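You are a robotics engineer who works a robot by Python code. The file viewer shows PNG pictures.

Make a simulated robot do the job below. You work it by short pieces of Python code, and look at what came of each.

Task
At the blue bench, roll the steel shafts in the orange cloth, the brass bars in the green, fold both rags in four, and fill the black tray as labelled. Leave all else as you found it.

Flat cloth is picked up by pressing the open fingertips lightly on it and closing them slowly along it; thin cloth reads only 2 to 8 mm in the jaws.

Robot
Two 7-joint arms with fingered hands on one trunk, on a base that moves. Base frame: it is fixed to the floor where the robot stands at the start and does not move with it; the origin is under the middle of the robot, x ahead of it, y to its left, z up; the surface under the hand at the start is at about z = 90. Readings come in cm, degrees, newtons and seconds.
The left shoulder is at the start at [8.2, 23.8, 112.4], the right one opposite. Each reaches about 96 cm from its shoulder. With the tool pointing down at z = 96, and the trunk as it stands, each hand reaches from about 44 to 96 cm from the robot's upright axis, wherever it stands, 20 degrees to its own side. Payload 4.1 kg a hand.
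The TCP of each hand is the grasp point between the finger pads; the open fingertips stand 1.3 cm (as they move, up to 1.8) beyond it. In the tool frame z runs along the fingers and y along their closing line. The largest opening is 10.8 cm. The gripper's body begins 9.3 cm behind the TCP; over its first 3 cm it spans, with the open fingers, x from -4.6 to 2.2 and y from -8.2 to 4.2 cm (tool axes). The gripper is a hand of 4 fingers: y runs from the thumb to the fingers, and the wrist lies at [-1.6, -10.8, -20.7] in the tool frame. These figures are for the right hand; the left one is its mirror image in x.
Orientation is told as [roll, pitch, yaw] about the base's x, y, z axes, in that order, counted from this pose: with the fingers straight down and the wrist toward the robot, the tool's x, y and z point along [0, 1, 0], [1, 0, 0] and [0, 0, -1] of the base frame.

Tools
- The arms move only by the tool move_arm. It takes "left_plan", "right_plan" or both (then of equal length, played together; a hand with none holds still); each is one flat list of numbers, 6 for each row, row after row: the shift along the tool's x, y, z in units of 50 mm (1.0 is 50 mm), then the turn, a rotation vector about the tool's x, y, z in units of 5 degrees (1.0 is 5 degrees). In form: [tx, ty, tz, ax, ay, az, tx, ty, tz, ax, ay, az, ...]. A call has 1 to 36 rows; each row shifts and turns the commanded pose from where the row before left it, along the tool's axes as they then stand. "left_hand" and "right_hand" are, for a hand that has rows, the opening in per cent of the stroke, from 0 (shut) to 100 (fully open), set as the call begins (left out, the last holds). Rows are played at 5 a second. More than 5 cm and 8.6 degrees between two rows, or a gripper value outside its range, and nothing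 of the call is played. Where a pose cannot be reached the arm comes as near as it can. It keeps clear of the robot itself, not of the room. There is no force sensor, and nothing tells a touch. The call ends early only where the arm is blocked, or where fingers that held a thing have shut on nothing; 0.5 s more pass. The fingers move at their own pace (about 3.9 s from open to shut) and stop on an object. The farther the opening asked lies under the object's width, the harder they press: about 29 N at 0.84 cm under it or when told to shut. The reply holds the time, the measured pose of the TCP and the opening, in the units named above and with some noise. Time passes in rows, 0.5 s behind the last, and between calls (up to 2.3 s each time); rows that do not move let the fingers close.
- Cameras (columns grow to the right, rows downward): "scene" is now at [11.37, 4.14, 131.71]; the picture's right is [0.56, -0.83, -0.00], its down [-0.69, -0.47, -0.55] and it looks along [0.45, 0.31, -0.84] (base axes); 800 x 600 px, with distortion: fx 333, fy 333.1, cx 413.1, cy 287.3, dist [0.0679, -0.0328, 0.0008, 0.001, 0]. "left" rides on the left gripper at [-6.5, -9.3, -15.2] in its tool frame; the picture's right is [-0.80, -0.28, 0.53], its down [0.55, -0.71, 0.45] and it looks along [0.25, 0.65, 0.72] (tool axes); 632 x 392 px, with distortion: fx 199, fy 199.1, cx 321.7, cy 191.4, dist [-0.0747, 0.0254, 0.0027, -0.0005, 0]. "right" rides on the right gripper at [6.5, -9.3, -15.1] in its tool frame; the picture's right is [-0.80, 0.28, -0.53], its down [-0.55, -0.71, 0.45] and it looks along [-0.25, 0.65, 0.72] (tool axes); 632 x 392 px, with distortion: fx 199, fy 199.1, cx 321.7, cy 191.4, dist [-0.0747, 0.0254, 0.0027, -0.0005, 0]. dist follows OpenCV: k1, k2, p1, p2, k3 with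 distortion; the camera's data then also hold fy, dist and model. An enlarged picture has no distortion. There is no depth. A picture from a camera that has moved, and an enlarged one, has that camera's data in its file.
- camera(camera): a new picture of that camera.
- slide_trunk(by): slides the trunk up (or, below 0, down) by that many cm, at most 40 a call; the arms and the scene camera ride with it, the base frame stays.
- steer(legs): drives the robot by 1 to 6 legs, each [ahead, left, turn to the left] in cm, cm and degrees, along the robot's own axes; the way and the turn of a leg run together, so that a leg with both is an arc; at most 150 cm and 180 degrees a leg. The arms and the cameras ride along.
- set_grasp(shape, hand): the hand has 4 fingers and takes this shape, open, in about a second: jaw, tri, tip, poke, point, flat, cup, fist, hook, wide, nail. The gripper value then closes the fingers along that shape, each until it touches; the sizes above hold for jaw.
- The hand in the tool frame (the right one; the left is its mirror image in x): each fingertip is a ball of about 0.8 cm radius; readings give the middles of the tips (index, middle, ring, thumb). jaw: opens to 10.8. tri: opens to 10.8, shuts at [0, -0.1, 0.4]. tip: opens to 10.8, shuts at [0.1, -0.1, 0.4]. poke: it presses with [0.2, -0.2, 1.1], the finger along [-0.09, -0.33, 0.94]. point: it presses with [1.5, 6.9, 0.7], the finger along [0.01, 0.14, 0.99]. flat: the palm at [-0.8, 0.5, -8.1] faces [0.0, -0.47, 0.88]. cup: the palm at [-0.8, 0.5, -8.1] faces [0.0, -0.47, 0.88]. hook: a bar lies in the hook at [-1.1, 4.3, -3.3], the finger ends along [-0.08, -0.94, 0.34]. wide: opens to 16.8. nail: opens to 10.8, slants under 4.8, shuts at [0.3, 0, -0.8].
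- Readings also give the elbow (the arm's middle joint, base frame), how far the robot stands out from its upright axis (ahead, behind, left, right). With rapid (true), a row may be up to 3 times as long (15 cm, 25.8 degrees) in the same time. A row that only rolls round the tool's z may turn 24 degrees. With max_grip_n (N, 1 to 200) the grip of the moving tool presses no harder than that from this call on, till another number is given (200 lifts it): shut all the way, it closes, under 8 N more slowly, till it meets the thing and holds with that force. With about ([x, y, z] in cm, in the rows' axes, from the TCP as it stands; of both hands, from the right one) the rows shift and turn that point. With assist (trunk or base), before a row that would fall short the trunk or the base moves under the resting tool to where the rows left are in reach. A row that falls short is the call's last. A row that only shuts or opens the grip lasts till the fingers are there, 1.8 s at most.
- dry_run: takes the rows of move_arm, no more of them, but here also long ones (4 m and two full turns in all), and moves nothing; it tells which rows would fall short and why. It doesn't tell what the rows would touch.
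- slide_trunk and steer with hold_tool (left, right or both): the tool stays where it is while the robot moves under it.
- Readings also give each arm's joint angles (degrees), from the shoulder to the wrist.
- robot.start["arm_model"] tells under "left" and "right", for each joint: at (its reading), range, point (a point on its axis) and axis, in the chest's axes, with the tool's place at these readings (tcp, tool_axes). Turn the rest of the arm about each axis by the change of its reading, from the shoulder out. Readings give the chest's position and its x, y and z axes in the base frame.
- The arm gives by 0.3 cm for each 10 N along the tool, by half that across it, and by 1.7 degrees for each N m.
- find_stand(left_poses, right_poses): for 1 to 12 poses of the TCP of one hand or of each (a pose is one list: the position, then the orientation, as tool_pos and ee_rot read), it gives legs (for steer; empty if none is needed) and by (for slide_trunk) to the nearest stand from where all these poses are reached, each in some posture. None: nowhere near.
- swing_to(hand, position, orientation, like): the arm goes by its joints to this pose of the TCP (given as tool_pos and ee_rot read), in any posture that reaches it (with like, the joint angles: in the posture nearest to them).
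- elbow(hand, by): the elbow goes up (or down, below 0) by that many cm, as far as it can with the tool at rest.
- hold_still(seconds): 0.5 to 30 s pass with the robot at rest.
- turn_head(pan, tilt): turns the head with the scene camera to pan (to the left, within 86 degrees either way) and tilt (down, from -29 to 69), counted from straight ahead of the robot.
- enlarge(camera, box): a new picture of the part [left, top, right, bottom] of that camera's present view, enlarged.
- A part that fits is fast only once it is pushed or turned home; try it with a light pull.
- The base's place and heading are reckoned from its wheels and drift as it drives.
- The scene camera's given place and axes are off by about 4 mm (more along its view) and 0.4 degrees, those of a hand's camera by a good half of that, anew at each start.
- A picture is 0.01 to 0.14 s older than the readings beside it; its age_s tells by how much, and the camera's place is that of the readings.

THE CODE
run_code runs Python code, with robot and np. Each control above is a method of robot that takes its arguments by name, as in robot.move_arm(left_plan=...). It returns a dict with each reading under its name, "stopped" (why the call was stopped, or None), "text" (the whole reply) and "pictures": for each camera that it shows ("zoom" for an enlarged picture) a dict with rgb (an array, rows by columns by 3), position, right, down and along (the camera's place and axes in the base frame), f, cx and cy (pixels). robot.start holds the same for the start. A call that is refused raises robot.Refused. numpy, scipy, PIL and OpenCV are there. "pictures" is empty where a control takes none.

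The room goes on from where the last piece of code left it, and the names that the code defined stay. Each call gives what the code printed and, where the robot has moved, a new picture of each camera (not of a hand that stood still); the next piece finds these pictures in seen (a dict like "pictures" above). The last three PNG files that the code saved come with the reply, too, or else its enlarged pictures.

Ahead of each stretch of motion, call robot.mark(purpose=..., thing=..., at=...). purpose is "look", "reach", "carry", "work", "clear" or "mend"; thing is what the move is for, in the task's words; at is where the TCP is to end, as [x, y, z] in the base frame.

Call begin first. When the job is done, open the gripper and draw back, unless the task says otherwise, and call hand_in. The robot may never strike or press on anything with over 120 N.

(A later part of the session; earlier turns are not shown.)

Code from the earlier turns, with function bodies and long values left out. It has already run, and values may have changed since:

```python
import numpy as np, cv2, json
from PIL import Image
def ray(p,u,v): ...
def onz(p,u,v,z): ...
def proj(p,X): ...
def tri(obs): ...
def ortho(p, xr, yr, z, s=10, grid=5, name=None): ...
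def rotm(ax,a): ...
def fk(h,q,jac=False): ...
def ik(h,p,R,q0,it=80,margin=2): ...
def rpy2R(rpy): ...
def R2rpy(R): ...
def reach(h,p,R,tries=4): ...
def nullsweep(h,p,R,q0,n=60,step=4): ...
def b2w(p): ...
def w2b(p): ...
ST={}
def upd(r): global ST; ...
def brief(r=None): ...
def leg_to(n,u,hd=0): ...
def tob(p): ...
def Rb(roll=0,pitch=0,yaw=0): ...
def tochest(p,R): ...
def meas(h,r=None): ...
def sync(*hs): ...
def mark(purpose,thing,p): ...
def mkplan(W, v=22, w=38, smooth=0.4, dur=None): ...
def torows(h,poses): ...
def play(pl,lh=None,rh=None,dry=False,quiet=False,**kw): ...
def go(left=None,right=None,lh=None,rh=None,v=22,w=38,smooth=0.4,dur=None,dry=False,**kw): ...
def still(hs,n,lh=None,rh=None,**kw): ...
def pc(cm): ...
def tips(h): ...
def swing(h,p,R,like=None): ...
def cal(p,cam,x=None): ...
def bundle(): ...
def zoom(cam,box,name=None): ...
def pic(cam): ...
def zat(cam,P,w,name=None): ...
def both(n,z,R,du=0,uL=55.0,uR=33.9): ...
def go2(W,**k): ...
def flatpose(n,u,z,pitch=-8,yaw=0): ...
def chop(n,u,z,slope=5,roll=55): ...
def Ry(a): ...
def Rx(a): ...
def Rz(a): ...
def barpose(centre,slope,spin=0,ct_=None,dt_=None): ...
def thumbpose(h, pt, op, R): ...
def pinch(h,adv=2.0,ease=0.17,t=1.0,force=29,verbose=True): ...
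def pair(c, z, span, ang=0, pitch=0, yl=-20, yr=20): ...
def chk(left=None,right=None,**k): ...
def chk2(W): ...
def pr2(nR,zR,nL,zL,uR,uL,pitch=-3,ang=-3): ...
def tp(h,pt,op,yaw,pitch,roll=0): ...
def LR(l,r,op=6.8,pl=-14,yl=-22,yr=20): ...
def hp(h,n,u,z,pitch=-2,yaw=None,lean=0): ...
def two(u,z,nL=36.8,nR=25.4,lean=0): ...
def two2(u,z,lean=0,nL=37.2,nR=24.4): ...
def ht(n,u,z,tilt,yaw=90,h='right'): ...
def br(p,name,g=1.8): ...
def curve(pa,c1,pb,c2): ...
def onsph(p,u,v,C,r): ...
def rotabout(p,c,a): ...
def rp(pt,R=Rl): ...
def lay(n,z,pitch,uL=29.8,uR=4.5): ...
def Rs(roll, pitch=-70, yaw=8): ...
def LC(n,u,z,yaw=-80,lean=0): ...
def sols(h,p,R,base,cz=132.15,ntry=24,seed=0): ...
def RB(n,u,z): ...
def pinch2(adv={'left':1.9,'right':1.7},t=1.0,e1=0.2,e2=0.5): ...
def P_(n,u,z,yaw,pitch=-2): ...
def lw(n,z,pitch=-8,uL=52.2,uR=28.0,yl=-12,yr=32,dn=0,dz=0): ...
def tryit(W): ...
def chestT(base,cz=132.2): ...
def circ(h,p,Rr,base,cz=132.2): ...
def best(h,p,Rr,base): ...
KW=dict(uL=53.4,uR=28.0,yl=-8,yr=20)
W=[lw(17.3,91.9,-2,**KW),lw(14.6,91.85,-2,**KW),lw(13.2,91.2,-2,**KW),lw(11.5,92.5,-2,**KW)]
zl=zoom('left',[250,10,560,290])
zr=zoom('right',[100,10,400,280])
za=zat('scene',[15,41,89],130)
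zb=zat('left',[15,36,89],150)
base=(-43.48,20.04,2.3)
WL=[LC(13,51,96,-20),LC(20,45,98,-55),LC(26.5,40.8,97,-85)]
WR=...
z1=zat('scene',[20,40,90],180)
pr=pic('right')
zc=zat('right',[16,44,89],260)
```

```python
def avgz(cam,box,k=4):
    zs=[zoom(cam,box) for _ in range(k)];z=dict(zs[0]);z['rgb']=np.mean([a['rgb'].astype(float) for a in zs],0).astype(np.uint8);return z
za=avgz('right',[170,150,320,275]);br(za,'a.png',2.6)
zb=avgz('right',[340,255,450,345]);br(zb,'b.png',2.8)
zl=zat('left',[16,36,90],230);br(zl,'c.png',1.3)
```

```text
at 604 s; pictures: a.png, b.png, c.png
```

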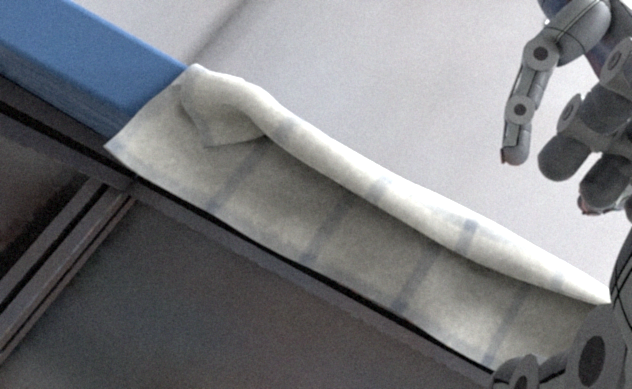

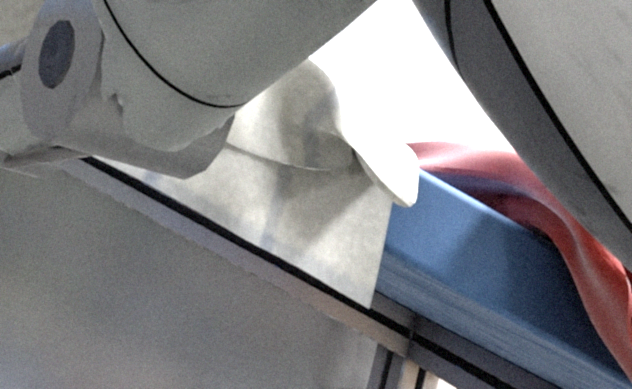

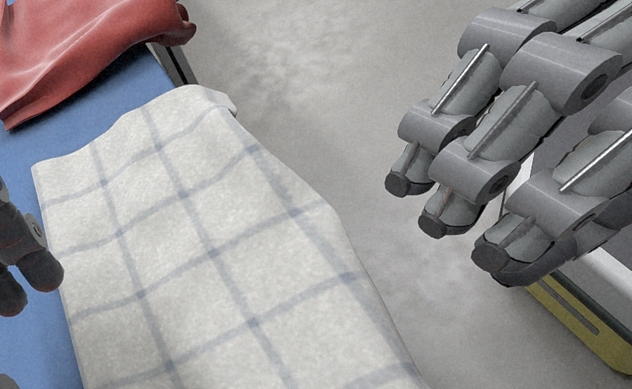

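```python
def onu(p,u,v,uu):
    o,r=ray(p,u,v);return np.round(o+r*(uu-o[1])/r[1],1)
def onn(p,u,v,nn):
    o,r=ray(p,u,v);return np.round(o+r*(nn-o[0])/r[0],1)
print('cam',za['position'])
print('bottom edge',[onn(za,u,v,16.3).tolist() for u,v in[(105,147),(212,210),(305,260),(397,305),(487,362)]])
print('stripe tops on face',[onn(za,u,v,16.6).tolist() for u,v in[(262,143),(346,198),(437,250),(520,290)]])
print('roll under',[onn(za,u,v,15.5).tolist() for u,v in[(272,138),(366,203),(459,255),(545,290)]])
print('roll top sil',[onn(za,u,v,15.0).tolist() for u,v in[(290,112),(388,175),(475,218),(560,268)]])
print('corner',tri([(za,207,146),(z1,104,335)]),onn(za,207,146,16.3))
curve(z1,[(200,349),(240,356),(275,361),(420,391),(470,403),(520,406)],zl,[(430,389),(400,325),(365,265),(338,215),(300,180),(260,143),(235,115)])
print('right edge',[onn(zb,u,v,16.5).tolist() for u,v in[(228,145),(290,167),(355,165),(372,308)]],tri([(zb,410,205),(z1,625,441)]))
```

```text
cam [-7.39 44.33 85.38]
bottom edge [[16.3, 56.9, 85.5], [16.3, 52.5, 85.4], [16.3, 48.7, 85.5], [16.3, 45.0, 85.6], [16.3, 41.1, 85.4]]
stripe tops on face [[16.6, 52.6, 88.4], [16.6, 48.8, 88.1], [16.6, 44.8, 88.1], [16.6, 41.2, 88.3]]
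roll under [[15.5, 52.1, 88.6], [15.5, 47.9, 88.2], [15.5, 43.9, 88.2], [15.5, 40.4, 88.6]]
roll top sil [[15.0, 52.0, 89.6], [15.0, 47.7, 89.4], [15.0, 44.1, 89.6], [15.0, 40.4, 89.5]]
corner (array([15.96, 55.02, 87.47]), [1.01, 1.01]) [16.3 54.1 87.3]
(200, 349) [430. 389.] [15.2 47.2 91.1] [2.33, 2.33]
(240, 356) [430. 389.] [15.6 46.1 89.7] [1.42, 1.42]
(275, 361) [430. 389.] [15.9 45.2 88.6] [0.59, 0.59]
(420, 391) [341. 221.] [15.2 37.4 89.1] [0.01, 0.01]
(470, 403) [306. 186.] [15.3 34.7 88.7] [0.0, 0.0]
(520, 406) [272. 155.] [15.7 32.  88.8] [0.01, 0.01]
right edge [[16.5, 31.6, 87.3], [16.5, 29.6, 87.7], [16.5, 27.6, 88.6], [16.5, 25.9, 85.3]] (array([15.37, 26.33, 88.22]), [0.08, 0.08])
at 604 s; pictures: none, as the robot has not moved
```

```python
WR=[tp('right',(13.0,43,86.0),6,12,-70),tp('right',(15.0,43,86.7),6,12,-70),tp('right',(15.25,43,89),6,12,-70),tp('right',(15.4,43,91.2),6,12,-70)]
chk(right=WR)
mark('mend','white rag',WR[-1][0])
go(right=WR,v=[8,5,4,4],smooth=0.3)
print(tips('right'))
ps=pic('scene');z1=zat('scene',[18,41,90],150);br(z1,'a.png',1.2)
zc=zat('right',[16,44,90],330);br(zc,'b.png',2.5)
zl=zat('left',[16,42,90],250);br(zl,'c.png',1.2)
```

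```text
right t 606.8 at [16.33, 43.55, 94.75] err [-0.0, 0.01, -0.06] [-0.0, -0.0, 0.2] open 5.92 elb [ -9.24   6.58 105.3 ] q [47, -4, -97, 54, -61, -84, 125]
[[17.85 44.91 98.16]
 [18.19 42.95 98.16]
 [18.26 41.09 98.31]
 [15.46 42.89 91.05]]
at 607 s; pictures: scene, right, a.png, b.png, c.png
```

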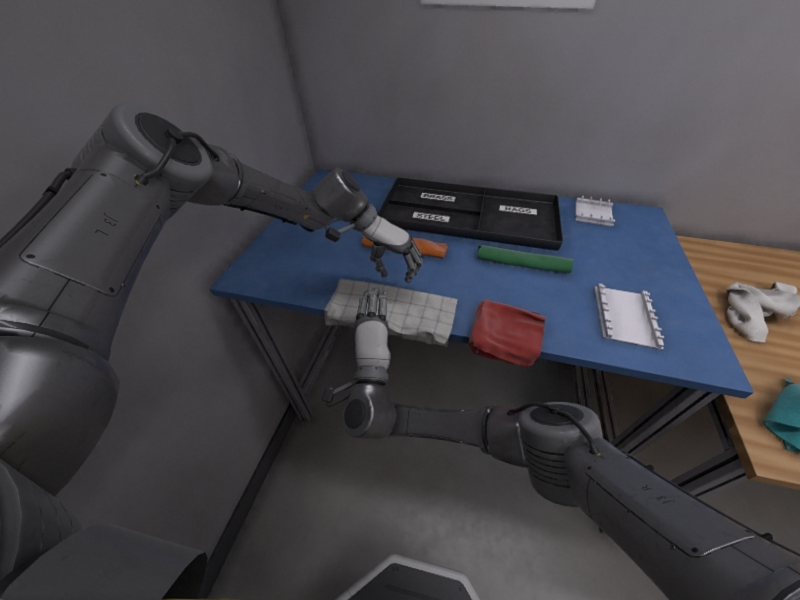

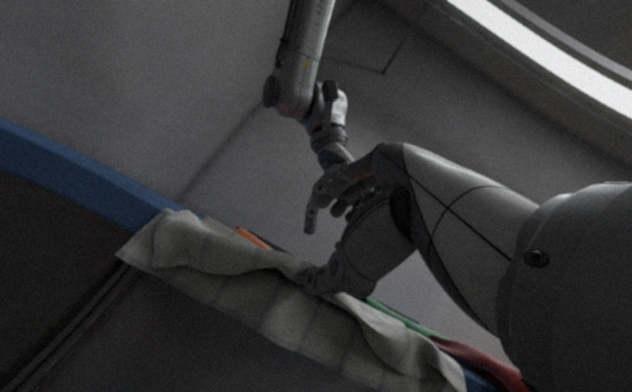

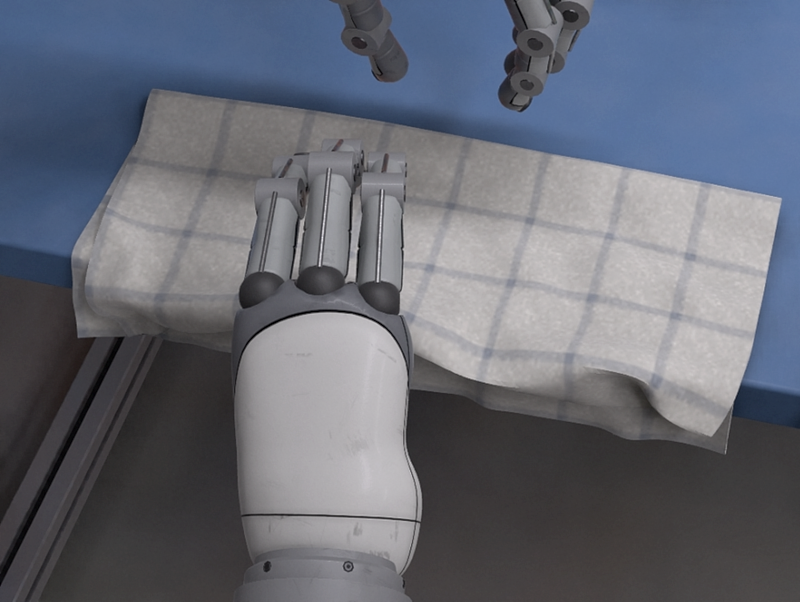

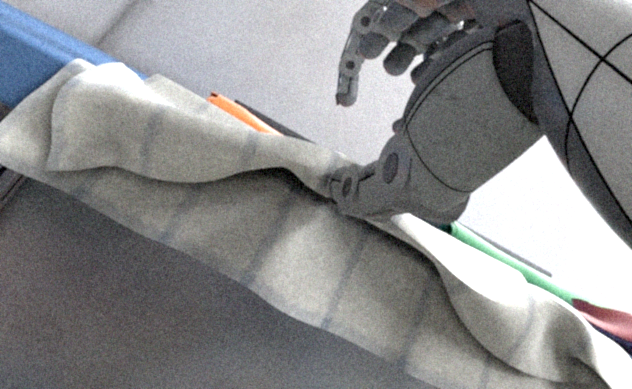

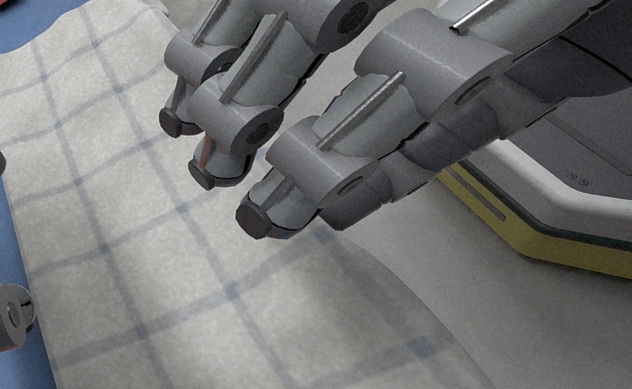

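```python
za=avgz('right',[235,215,425,350]);br(za,'a.png',2.6)
zl=zat('left',[16,43,91],110);br(zl,'b.png',1.3)
print(za['position'],proj(za,tips('right')[3]),proj(za,[[17,u_,89.9] for u_ in(48,44,40,36)]))
```

```text
[-1.98 46.53 90.98] [[266.25 164.79]] [[ 99.11 117.73]
 [210.3  178.47]
 [318.89 237.8 ]
 [424.97 295.75]]
at 607 s; pictures: a.png, b.png
```

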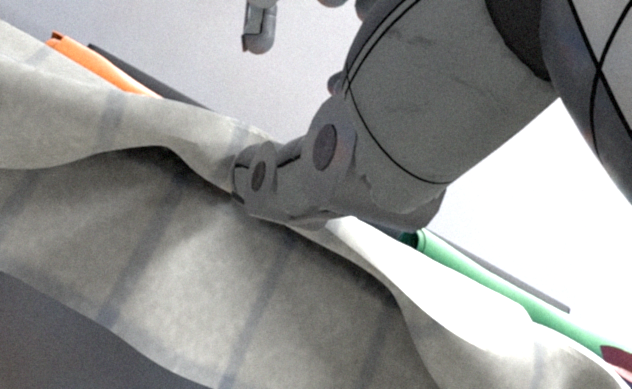

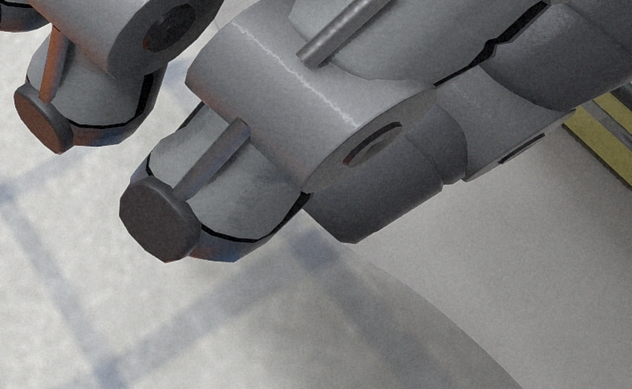

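```python
WR=[tp('right',(14.3,43,90.7),6,12,-70),tp('right',(12.8,42.3,88.5),6,12,-70),tp('right',(12.0,40.8,84.6),6,10,-70)]
chk(right=WR)
mark('mend','white rag',WR[-1][0])
go(right=WR,v=[3,5,7],smooth=0.3)
ps=pic('scene');z1=zat('scene',[18,41,90],150);br(z1,'a.png',1.2)
zc=avgz('right',[130,130,470,350]);br(zc,'b.png',2.6)
zl=zat('left',[16,42,90],250);br(zl,'c.png',1.2)
```

```text
right t 609.3 at [12.99, 41.32, 88.2] err [0.03, 0.01, -0.01] [-0.1, -0.1, 0.1] open 5.92 elb [-13.37   7.15 102.3 ] q [40, -7, -100, 46, -64, -87, 131]
at 609 s; pictures: scene, right, a.png, b.png, c.png
```

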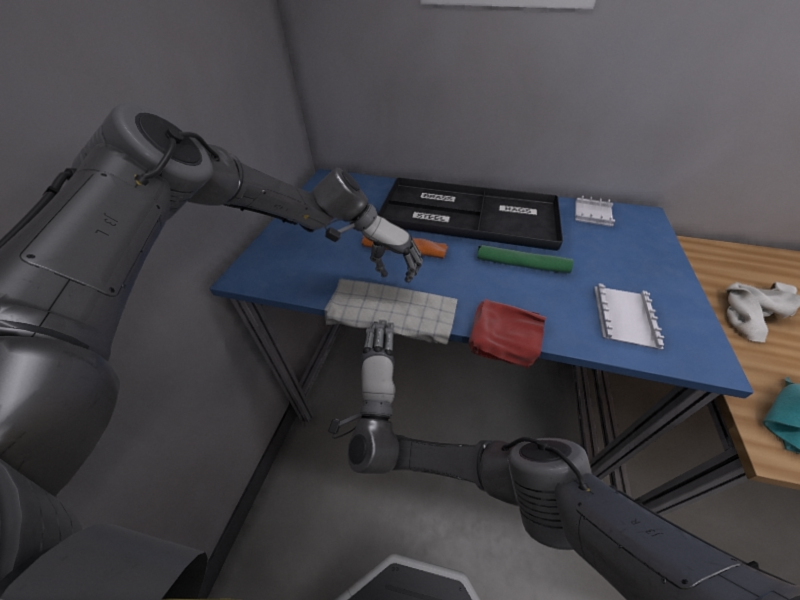

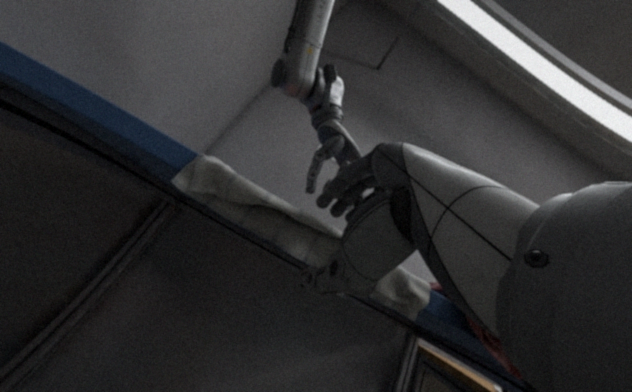

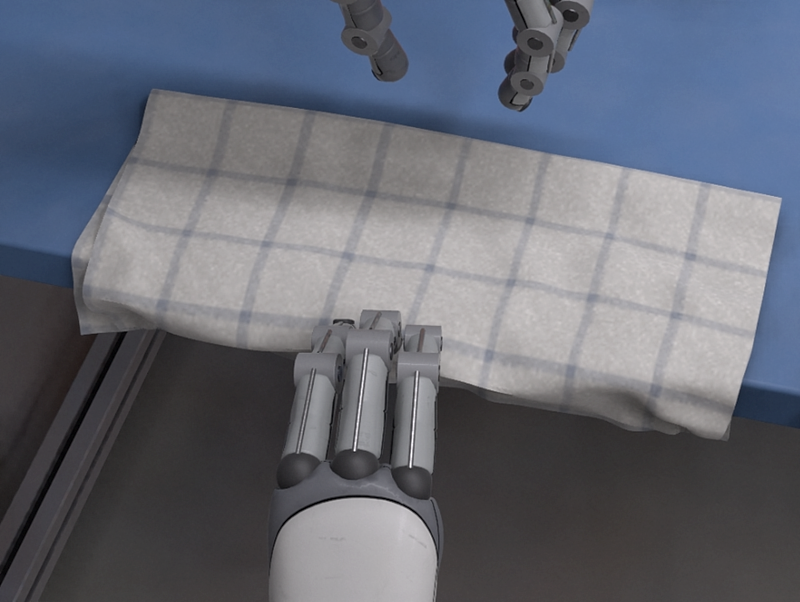

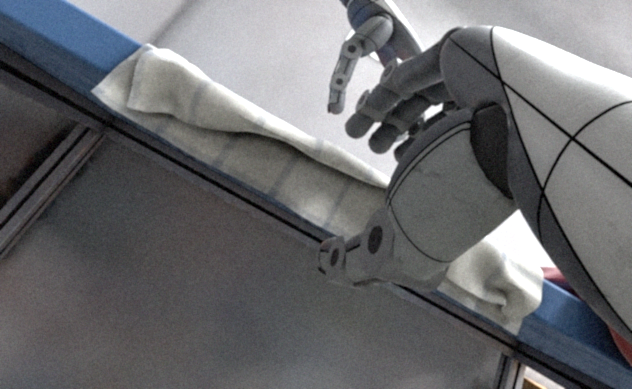

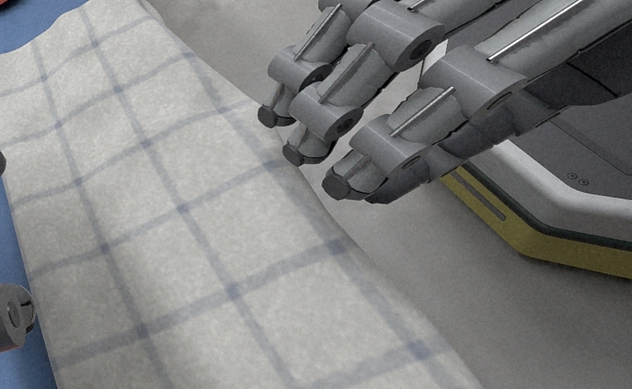

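```python
za=avgz('right',[215,165,355,275],6);br(za,'a.png',2.8)
print(za['position'],proj(za,[[17,u_,89.9] for u_ in(48,44,40,36)]))
a=ortho(z1,(10,32),(22,60),90.3,s=22,grid=2);b=ortho(zl,(10,32),(22,60),90.3,s=22,grid=2)
Image.fromarray(np.clip(np.vstack([a,b]).astype(float)*1.3,0,255).astype(np.uint8)).save('b.png')
```

```text
[-5.19 44.97 84.4 ] [[267.65  98.01]
 [374.   159.93]
 [477.23 220.04]
 [577.49 278.42]]
at 609 s; pictures: a.png, b.png
```

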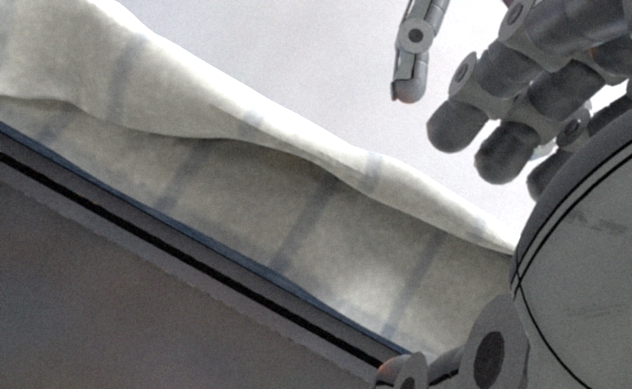

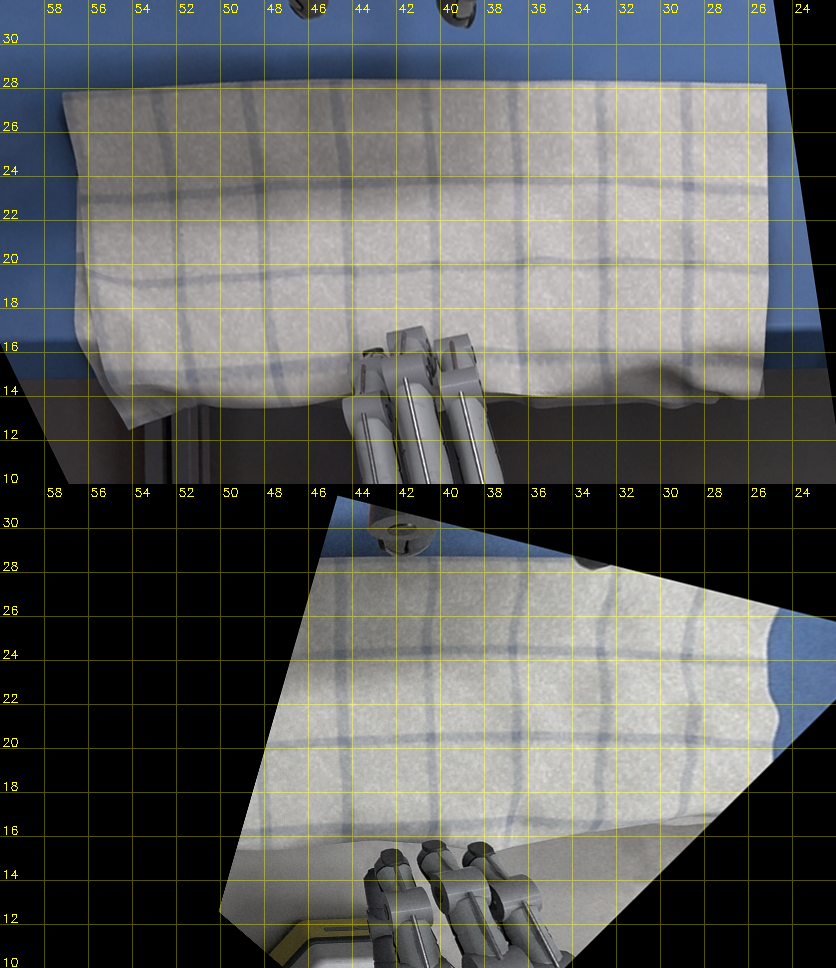

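```python
print('cloth edge',[onn(za,u,v,16.7).tolist() for u,v in[(35,140),(160,210),(275,270),(330,305),(385,335)]])
print('slab bottom',[onn(za,u,v,17.0).tolist() for u,v in[(35,152),(160,222),(275,287),(385,347)]])
zb=avgz('right',[260,225,330,285],6);br(zb,'a.png',3.2)
zd=avgz('right',[120,120,220,215],6);br(zd,'b.png',3.0)
```

```text
cloth edge [[16.7, 52.8, 85.3], [16.7, 48.7, 85.3], [16.7, 44.9, 85.4], [16.7, 43.0, 85.3], [16.7, 41.1, 85.3]]
slab bottom [[17.0, 52.7, 85.0], [17.0, 48.6, 85.0], [17.0, 44.7, 85.0], [17.0, 40.8, 85.0]]
at 609 s; pictures: a.png, b.png
```

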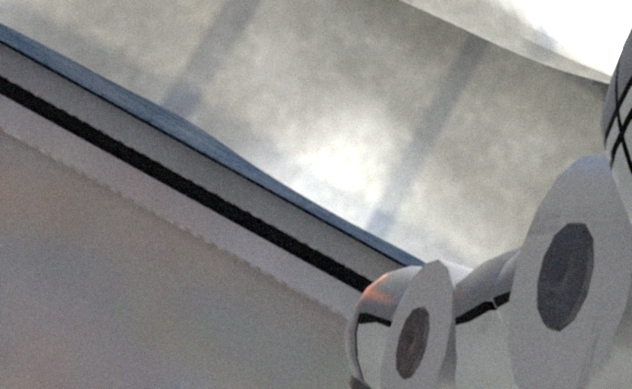

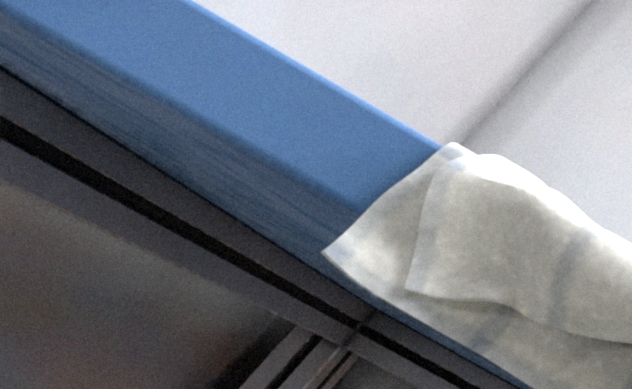

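```python
print('top',[onn(zd,u,v,17.0).tolist() for u,v in[(220,14),(330,78),(430,141)]])
print('face bottom',[onn(zd,u,v,17.0).tolist() for u,v in[(60,30),(200,118),(330,203)]])
uc=40.7;ed=17.0
WR=[tp('right',(13.0,uc,84.1),6,10,-70),tp('right',(16.8,uc,84.1),6,10,-70),tp('right',(16.8,uc,85.2),6,10,-70),tp('right',(16.0,uc,86.7),6,10,-70),tp('right',(15.9,uc,88.8),6,10,-70)]
WL=[LC(26.3,40.7,95,-87),LC(26.3,40.7,93,-88),LC(26.3,40.7,92,-88),LC(26.3,40.7,91.4,-88),LC(26.3,40.7,91.13,-88)]
chk(left=WL,right=WR);print('ok')
```

```text
top [[17.0, 63.6, 89.7], [17.0, 60.3, 89.7], [17.0, 57.2, 89.5]]
face bottom [[17.0, 65.9, 87.2], [17.0, 61.9, 87.0], [17.0, 58.0, 86.8]]
ok
at 609 s; pictures: scene
```

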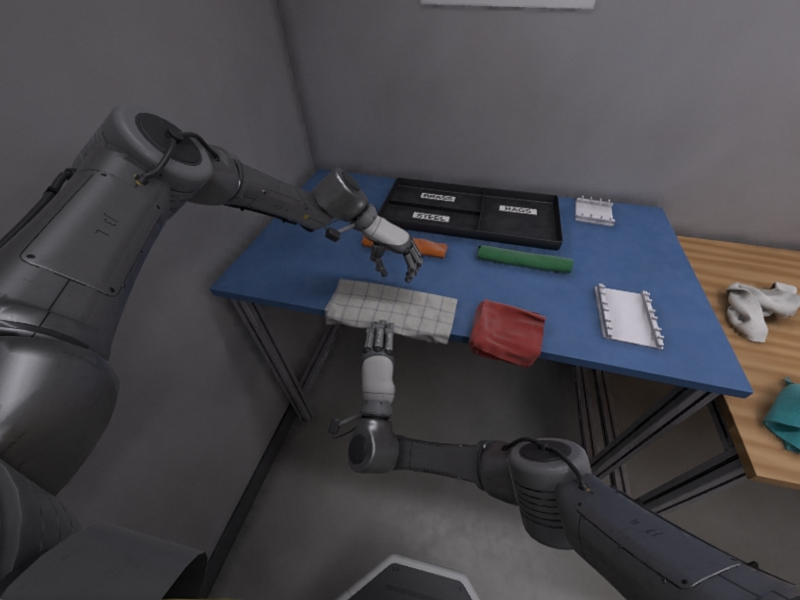

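```python
op=7.2
WR=[tp('right',(13.0,uc,84.0),op,10,-70),tp('right',(16.8,uc,84.0),op,10,-70),tp('right',(16.8,uc,85.2),op,10,-70),tp('right',(16.0,uc,86.7),op,10,-70),tp('right',(15.9,uc,88.8),op,10,-70)]
chk(left=WL,right=WR)
mark('reach','white rag',WR[-1][0])
go(left=WL,right=WR,rh=67,dur=[0.6,0.8,0.35,0.45,0.55],smooth=0.25)
print(tips('right'),tips('left'))
ps=pic('scene');z1=zat('scene',[18,41,90],150);br(z1,'a.png',1.2)
zc=avgz('right',[150,150,450,350]);br(zc,'b.png',2.6)
zl=zat('left',[19,41,90],300);br(zl,'c.png',1.2)
```

```text
left t 612.8 at [26.36, 40.7, 91.37] err [0.06, -0.0, 0.24] [0.1, -0.1, -0.1] open 4.45 elb [ -0.56  59.73 130.  ] q [80, 40, -126, 55, 2, 49, 66]
right t 612.8 at [16.98, 41.34, 92.99] err [-0.06, 0.0, 0.02] [-0.1, -0.0, 0.1] open 7.17 elb [ -9.8    5.82 104.6 ] q [46, -3, -97, 52, -61, -85, 127]
[[18.64 42.52 96.87]
 [19.07 40.71 97.06]
 [18.93 38.73 97.19]
 [15.89 40.57 88.76]] [[25.52 37.56 91.08]
 [27.49 37.76 91.11]
 [29.17 37.79 91.36]
 [26.4  43.71 90.92]]
at 613 s; pictures: scene, right, left, a.png, b.png, c.png
```

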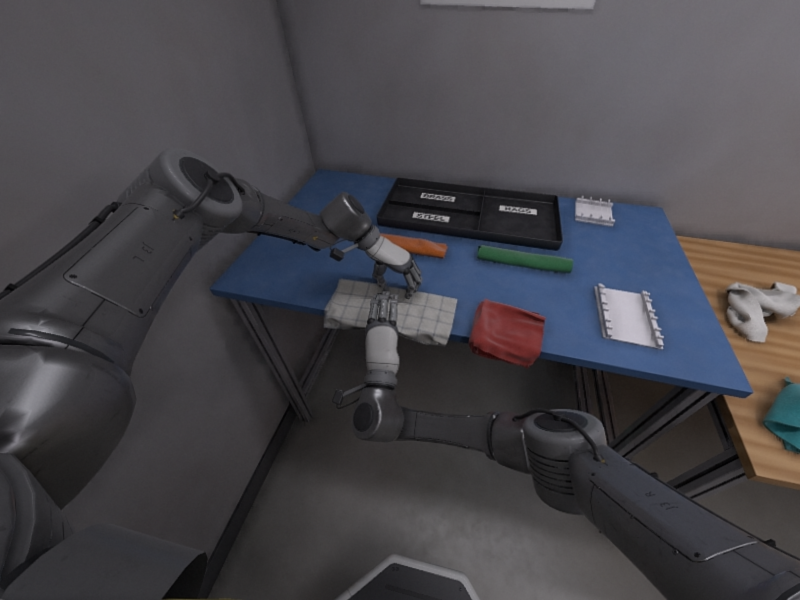

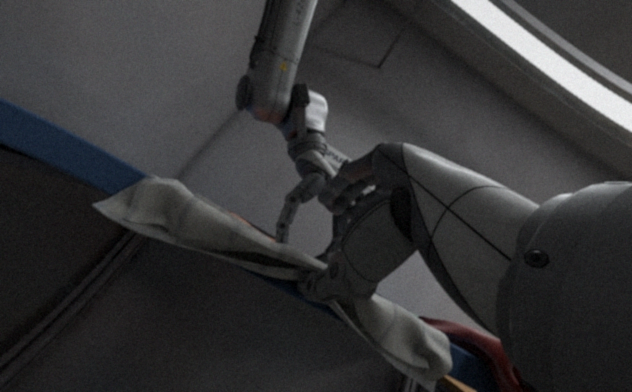

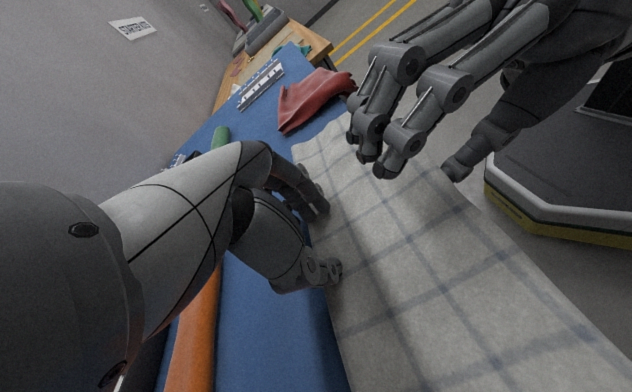

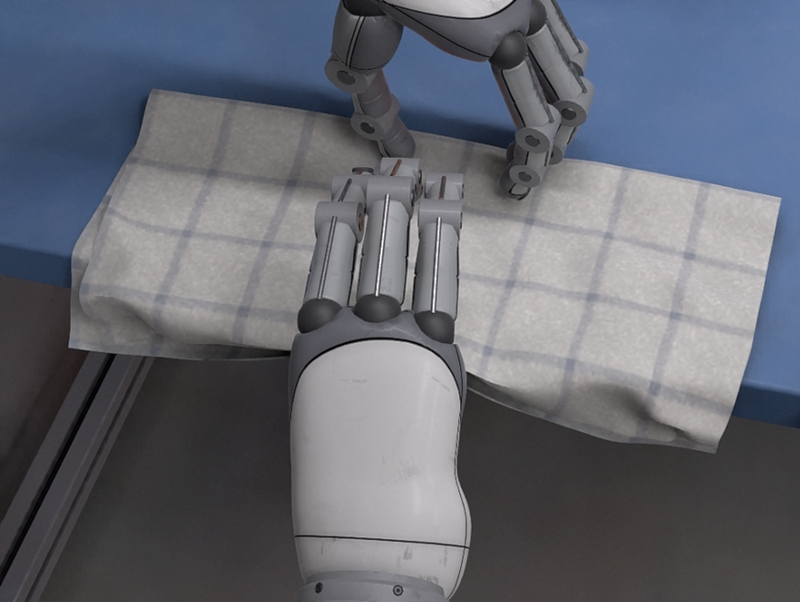

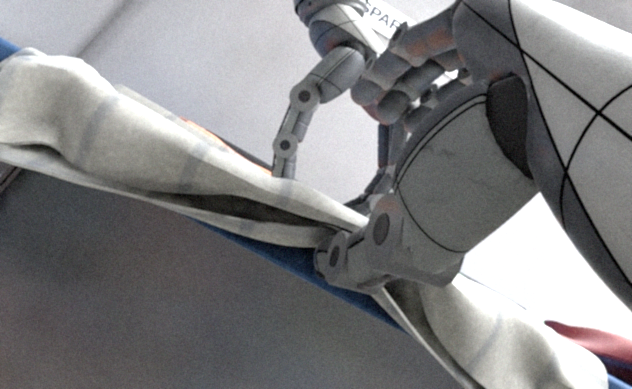

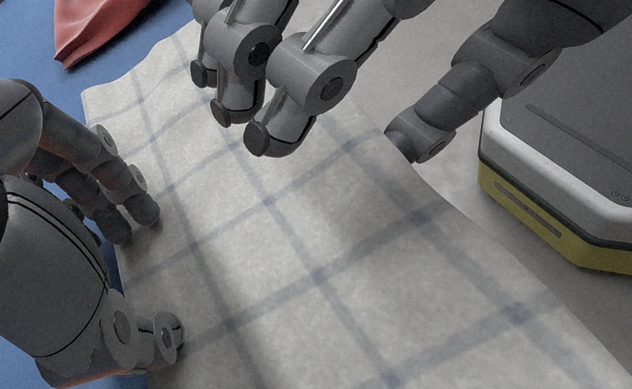

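```python
za=avgz('right',[245,235,375,335],6);br(za,'a.png',3.0)
zb=zat('left',[15,41,89.5],100);br(zb,'b.png',1.3)
print(proj(za,tips('right')[3]),proj(za,[[17,u_,89.9] for u_ in(46,43,40,37)]),za['position'])
print(proj(zb,tips('right')[3]),proj(zb,[[n_,40.6,89.9] for n_ in(17,16,15,14,13)]),zb['position'])
```

```text
[[323.78 176.31]] [[134.42   9.18]
 [247.36  72.2 ]
 [357.02 133.4 ]
 [463.54 192.84]] [-1.21 45.   89.2 ]
[[234.64 235.97]] [[151.9  239.44]
 [218.   201.81]
 [286.34 162.91]
 [357.03 122.67]
 [430.18  81.02]] [ 19.68  50.2  106.05]
at 613 s; pictures: a.png, b.png
```

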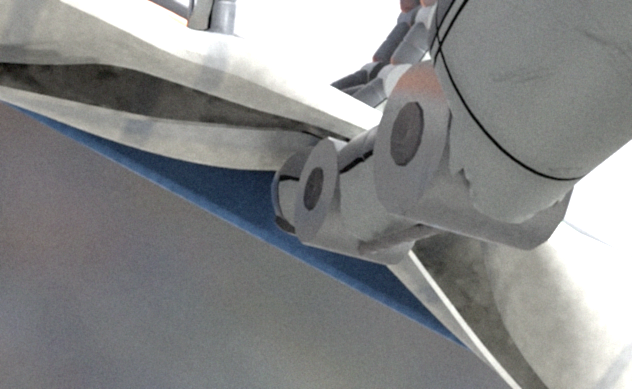

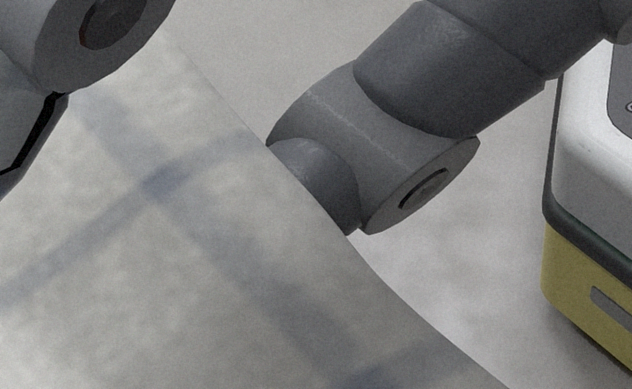

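```python
WR=[(np.array([16.25,40.7,91.5]),Rs(0)),(None,None)]
chk(right=WR)
mark('work','white rag',WR[0][0])
go(right=WR,rh=0,dur=[2.4,0.4],smooth=0.2,max_grip_n=29)
print(ST['right_fingertips'])
pinch('left',adv=2.3,t=1.35,ease=0.22)
ps=pic('scene');z1=zat('scene',[20,41,90],150);br(z1,'a.png',1.2)
zc=avgz('right',[200,150,450,330]);br(zc,'b.png',2.6)
zl=zat('left',[22,39,91],220);br(zl,'c.png',1.2)
```

```text
right t 616.3 at [16.14, 40.74, 91.51] err [-0.11, 0.04, 0.01] [0.2, 0.1, 0.1] open 0.0 elb [-11.08   6.43 103.7 ] q [43, -5, -97, 50, -62, -87, 127]
[[0.85, 0.3, 0.41], [-1.21, 0.1, 0.53], [-2.67, 0.0, 0.1], [0.03, -1.15, 0.42]]
left t 619.5 at [26.4, 38.4, 91.44] err [0.02, -0.0, 0.09] [0.0, 0.0, -0.1] open 0.0 elb [ -0.04  58.73 130.  ] q [80, 39, -126, 56, 2, 47, 68]
[[-0.81, -0.13, 0.33], [1.17, -0.25, 0.21], [2.69, 0.01, -0.01], [-0.01, -1.48, 0.21]]
at 621 s; pictures: scene, right, left, a.png, b.png, c.png
```

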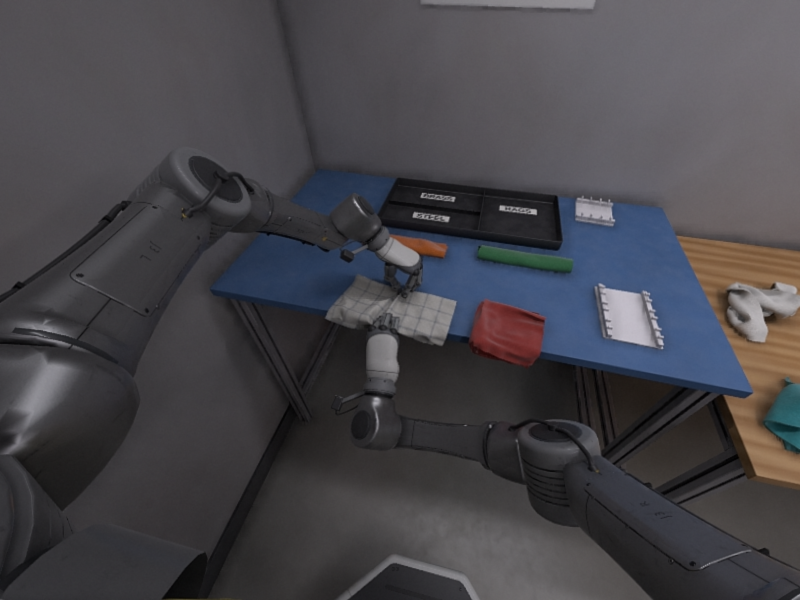

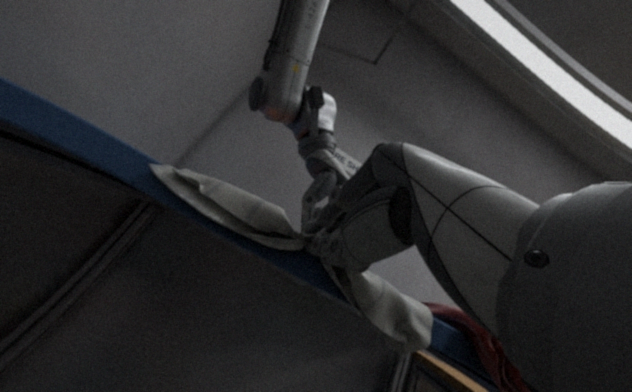

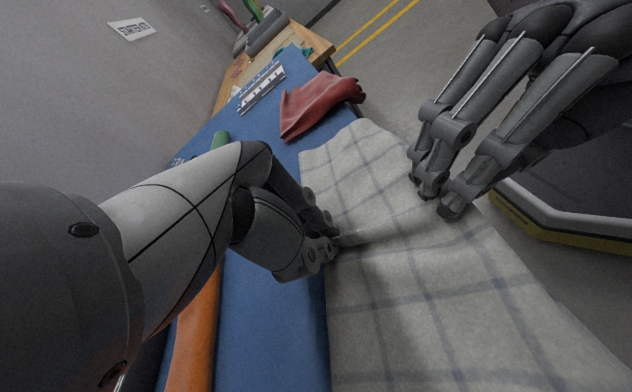

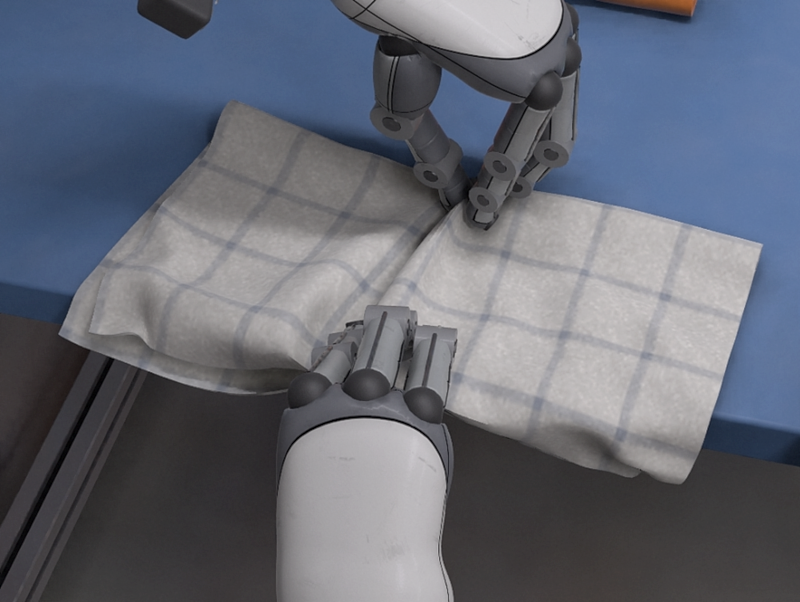

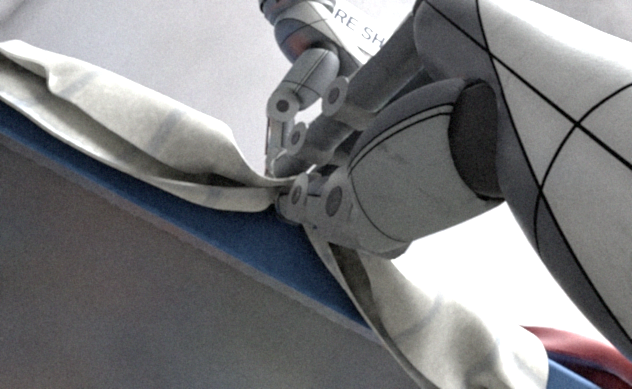

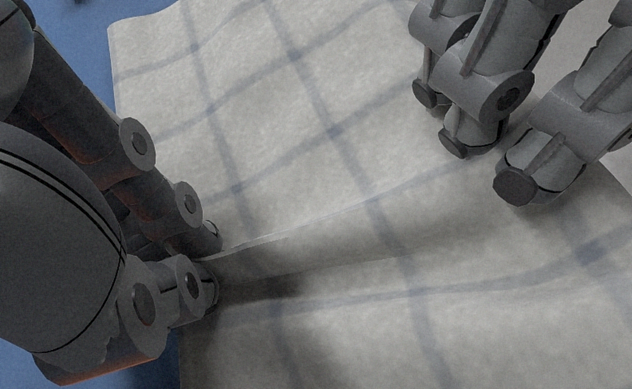

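```python
WR=[(np.array([16.2,39.5,95]),Rs(0)),(np.array([16.3,37,100.5]),Rs(0)),(np.array([16.4,31.5,106.5]),Rs(0)),(np.array([16.5,26,110.5]),Rs(0))]
WL=[LC(26.5,38.3,94.3,-88),LC(26.6,36.7,99.2,-88),LC(26.8,31.5,105,-88),LC(26.9,26,109,-88)]
chk(left=WL,right=WR)
mark('work','white rag',WR[-1][0])
go(left=WL,right=WR,v=[6,9,10,10],smooth=0.4)
print(ST['left_fingertips'],ST['right_fingertips'])
ps=pic('scene');z1=zat('scene',[21,26,100],170);br(z1,'a.png',1.3)
zc=avgz('right',[120,130,520,392]);br(zc,'b.png',2.0)
zl=zat('left',[22,26,101],330);br(zl,'c.png',1.3)
```

```text
left t 625.0 at [26.89, 25.98, 109.01] err [-0.01, -0.02, 0.01] [0.0, 0.0, -0.1] open 0.0 elb [  0.93  53.5  143.1 ] q [102, 37, -128, 68, 2, 45, 86]
right t 625.0 at [16.47, 25.99, 110.48] err [-0.03, -0.01, -0.02] [0.2, 0.2, 0.2] open 0.0 elb [ -4.11 -12.02 110.5 ] q [50, 26, -88, 104, -58, -91, 102]
[[-0.81, -0.13, 0.33], [0.95, -0.23, 0.38], [2.69, 0.01, -0.01], [-0.01, -1.48, 0.21]] [[0.91, 0.27, 0.51], [-0.94, 0.16, 0.49], [-2.67, 0.0, 0.1], [0.05, -1.08, 0.44]]
at 628 s; pictures: scene, right, left, a.png, b.png, c.png
```

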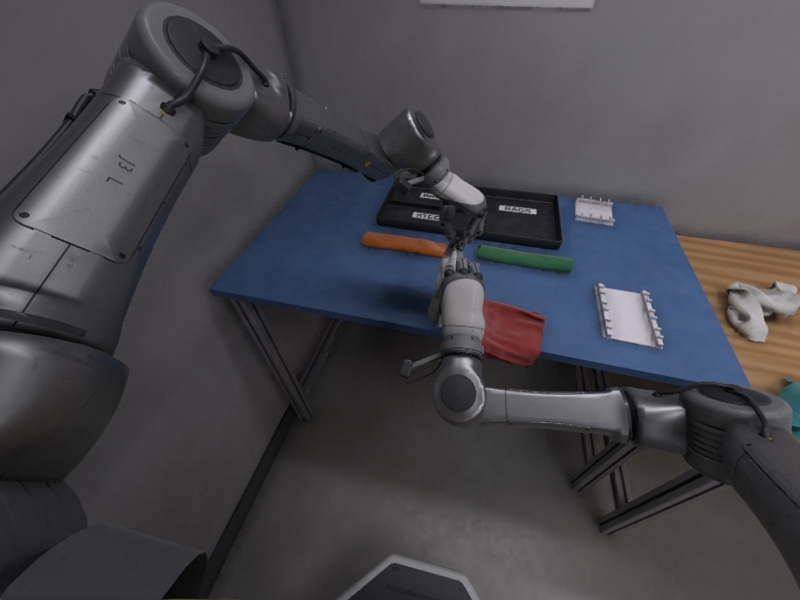

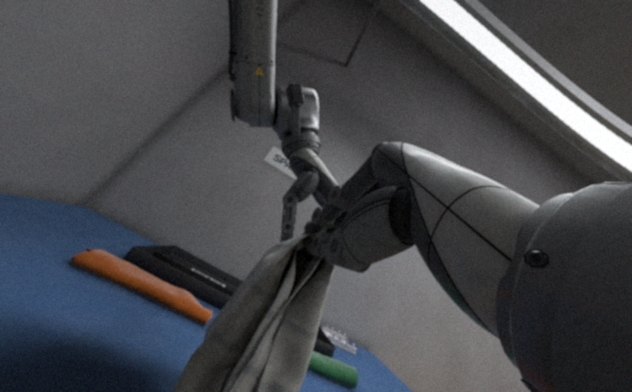

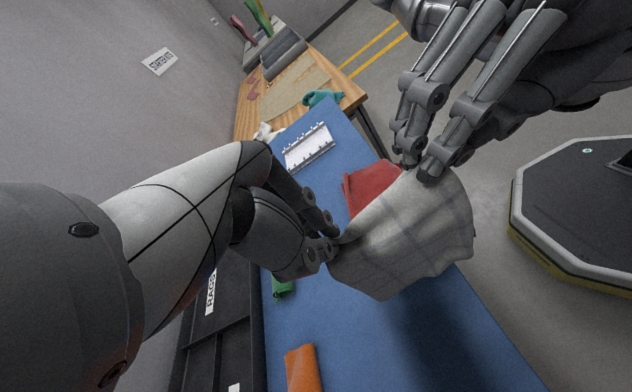

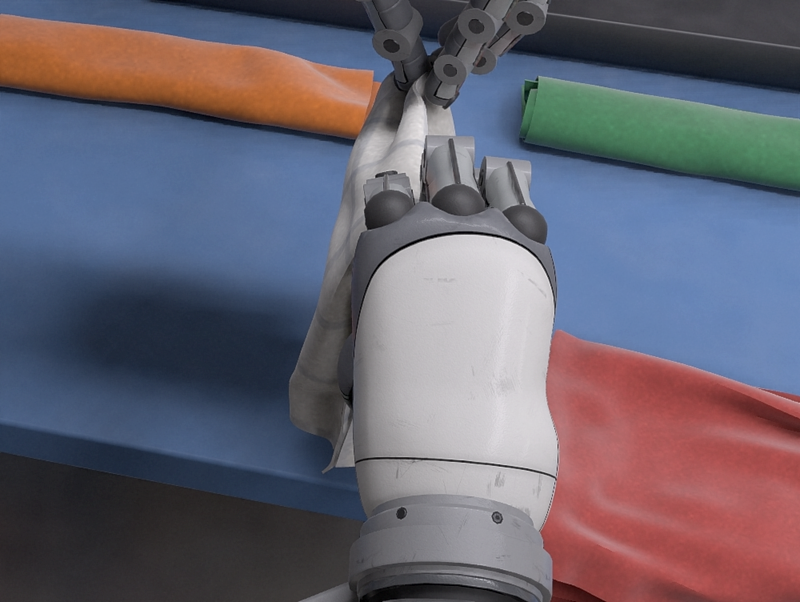

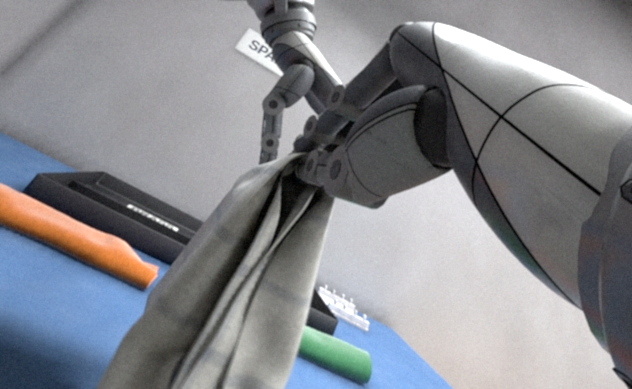

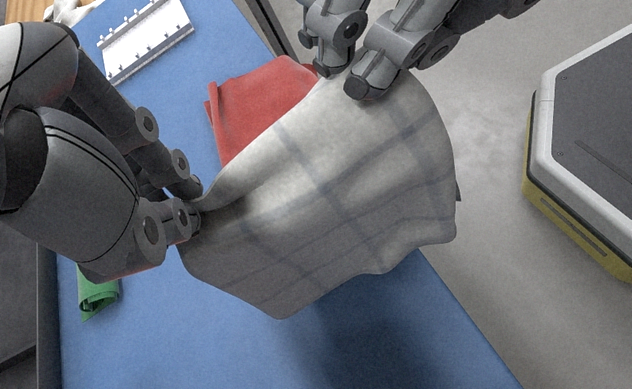

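```python
za=zat('scene',[15,28,96],70);br(za,'a.png',1.6)
zb=zat('left',[19,28,97],190);br(zb,'b.png',1.6)
```

```text
at 631 s; pictures: a.png, b.png
```

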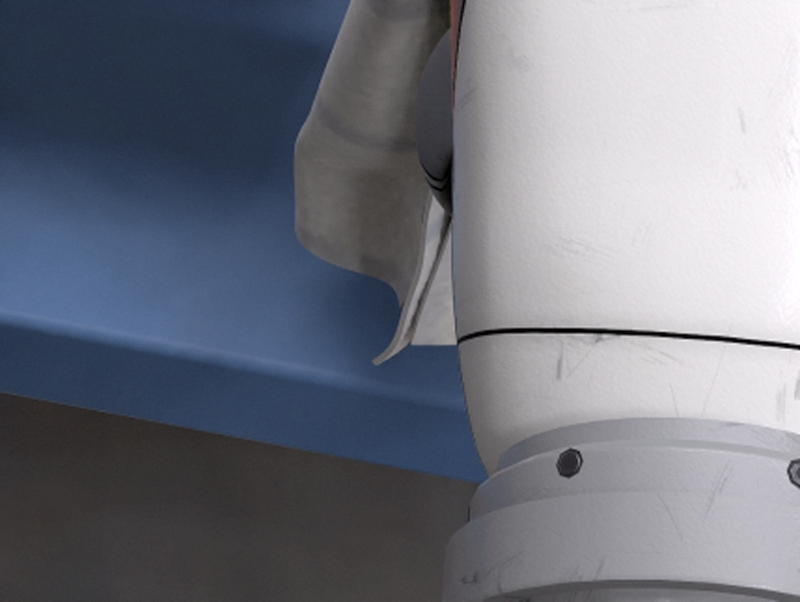

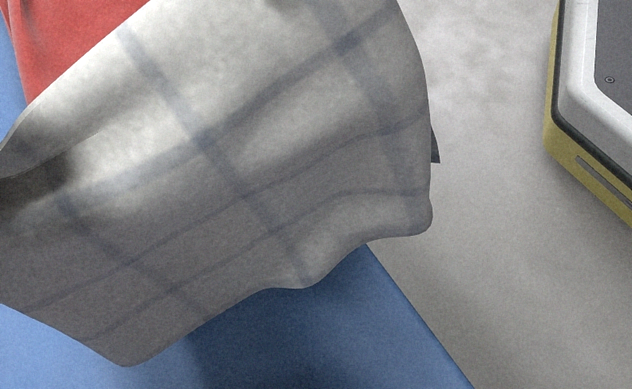

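```python
print('bulge',tri([(za,298,240),(zb,425,233)]))
print('corner',tri([(za,376,365),(zb,440,162)]))
for zz in(94.5,95.5): print('far corner',onz(zb,127,366,zz),'mid',onz(zb,305,288,zz))
def W2(u,zn,zf,roll,lean,nn=17.9,nf=28.3,pit=-70,yaw=8):
    return LC(nf,u,zf,-88,lean),(np.array([nn,u,zn]),Rs(roll,pit,yaw))
print(np.round(Rs(80,-68,0),2),np.round(LC(0,0,0,-88,-22)[1],2))
```

```text
bulge (array([16.44, 30.39, 95.32]), [0.03, 0.03])
corner (array([14.36, 28.36, 94.64]), [0.01, 0.01])
far corner [28.67 30.51 94.5 ] mid [20.93 30.4  94.5 ]
far corner [28.38 30.68 95.5 ] mid [20.91 30.57 95.5 ]
[[-0.37  0.07  0.93]
 [ 0.17  0.98  0.  ]
 [-0.91  0.16 -0.37]] [[ 1.    0.03  0.  ]
 [ 0.03 -0.91 -0.41]
 [-0.01  0.41 -0.91]]
at 631 s; pictures: none, as the robot has not moved
```

```python
W=[W2(26.3,106.2,105.4,0,0,17.3,27.7),W2(28.5,105.0,104.3,5,-2,17.4,27.8),W2(33.5,104.3,103.6,20,-8,17.5,27.9,yaw=10),W2(38.5,102.2,101.6,40,-14,17.6,28.0,yaw=10),
   W2(42.5,98.7,98.2,60,-18,17.6,28.0,yaw=10),W2(45.5,95.2,94.8,72,-21,17.6,28.0,-69,yaw=10),W2(47.3,92.6,92.3,80,-22,17.6,28.0,-68,yaw=10)]
tryit(W)
base=(-43.48,20.04,2.3)
print(best('right',*W[-1][1],base),best('left',*W[-1][0],base))
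for h,k in(('left',0),('right',1)):
    p,Rr=W[-1][k];print(h,np.round(np.array(ST[h+'_fingertips'])@Rr.T+p,1).tolist())
```

```text
left hand would fall short: row 14 (row 14: joint 3 at its end (1 is at the shoulder); short by 0.9 cm and 0.0 degrees; the last pose is in reach with the trunk moved by -5.0 cm; with assist the robot looks for a place from which the rows are in reach)
left fingertips at the last pose, as now bent (base frame): [[11.8, 53.3, 92.0], [13.5, 53.9, 91.9], [15.1, 54.4, 92.3], [12.1, 54.7, 91.6]]
right fingertips at the last pose, as now bent (base frame): [[2.4, 50.9, 91.7], [3.2, 50.8, 93.4], [3.7, 50.5, 95.0], [3.2, 49.7, 92.2]]
(14, 30, [-1.0, 3.0, 114.0]) None
left [[27.2, 47.3, 92.0], [28.9, 47.4, 91.8], [30.7, 47.4, 92.3], [27.9, 48.6, 91.5]]
right [[17.7, 47.7, 91.6], [18.4, 47.4, 93.3], [18.7, 47.0, 95.0], [18.1, 46.3, 92.2]]
at 631 s; pictures: scene
```

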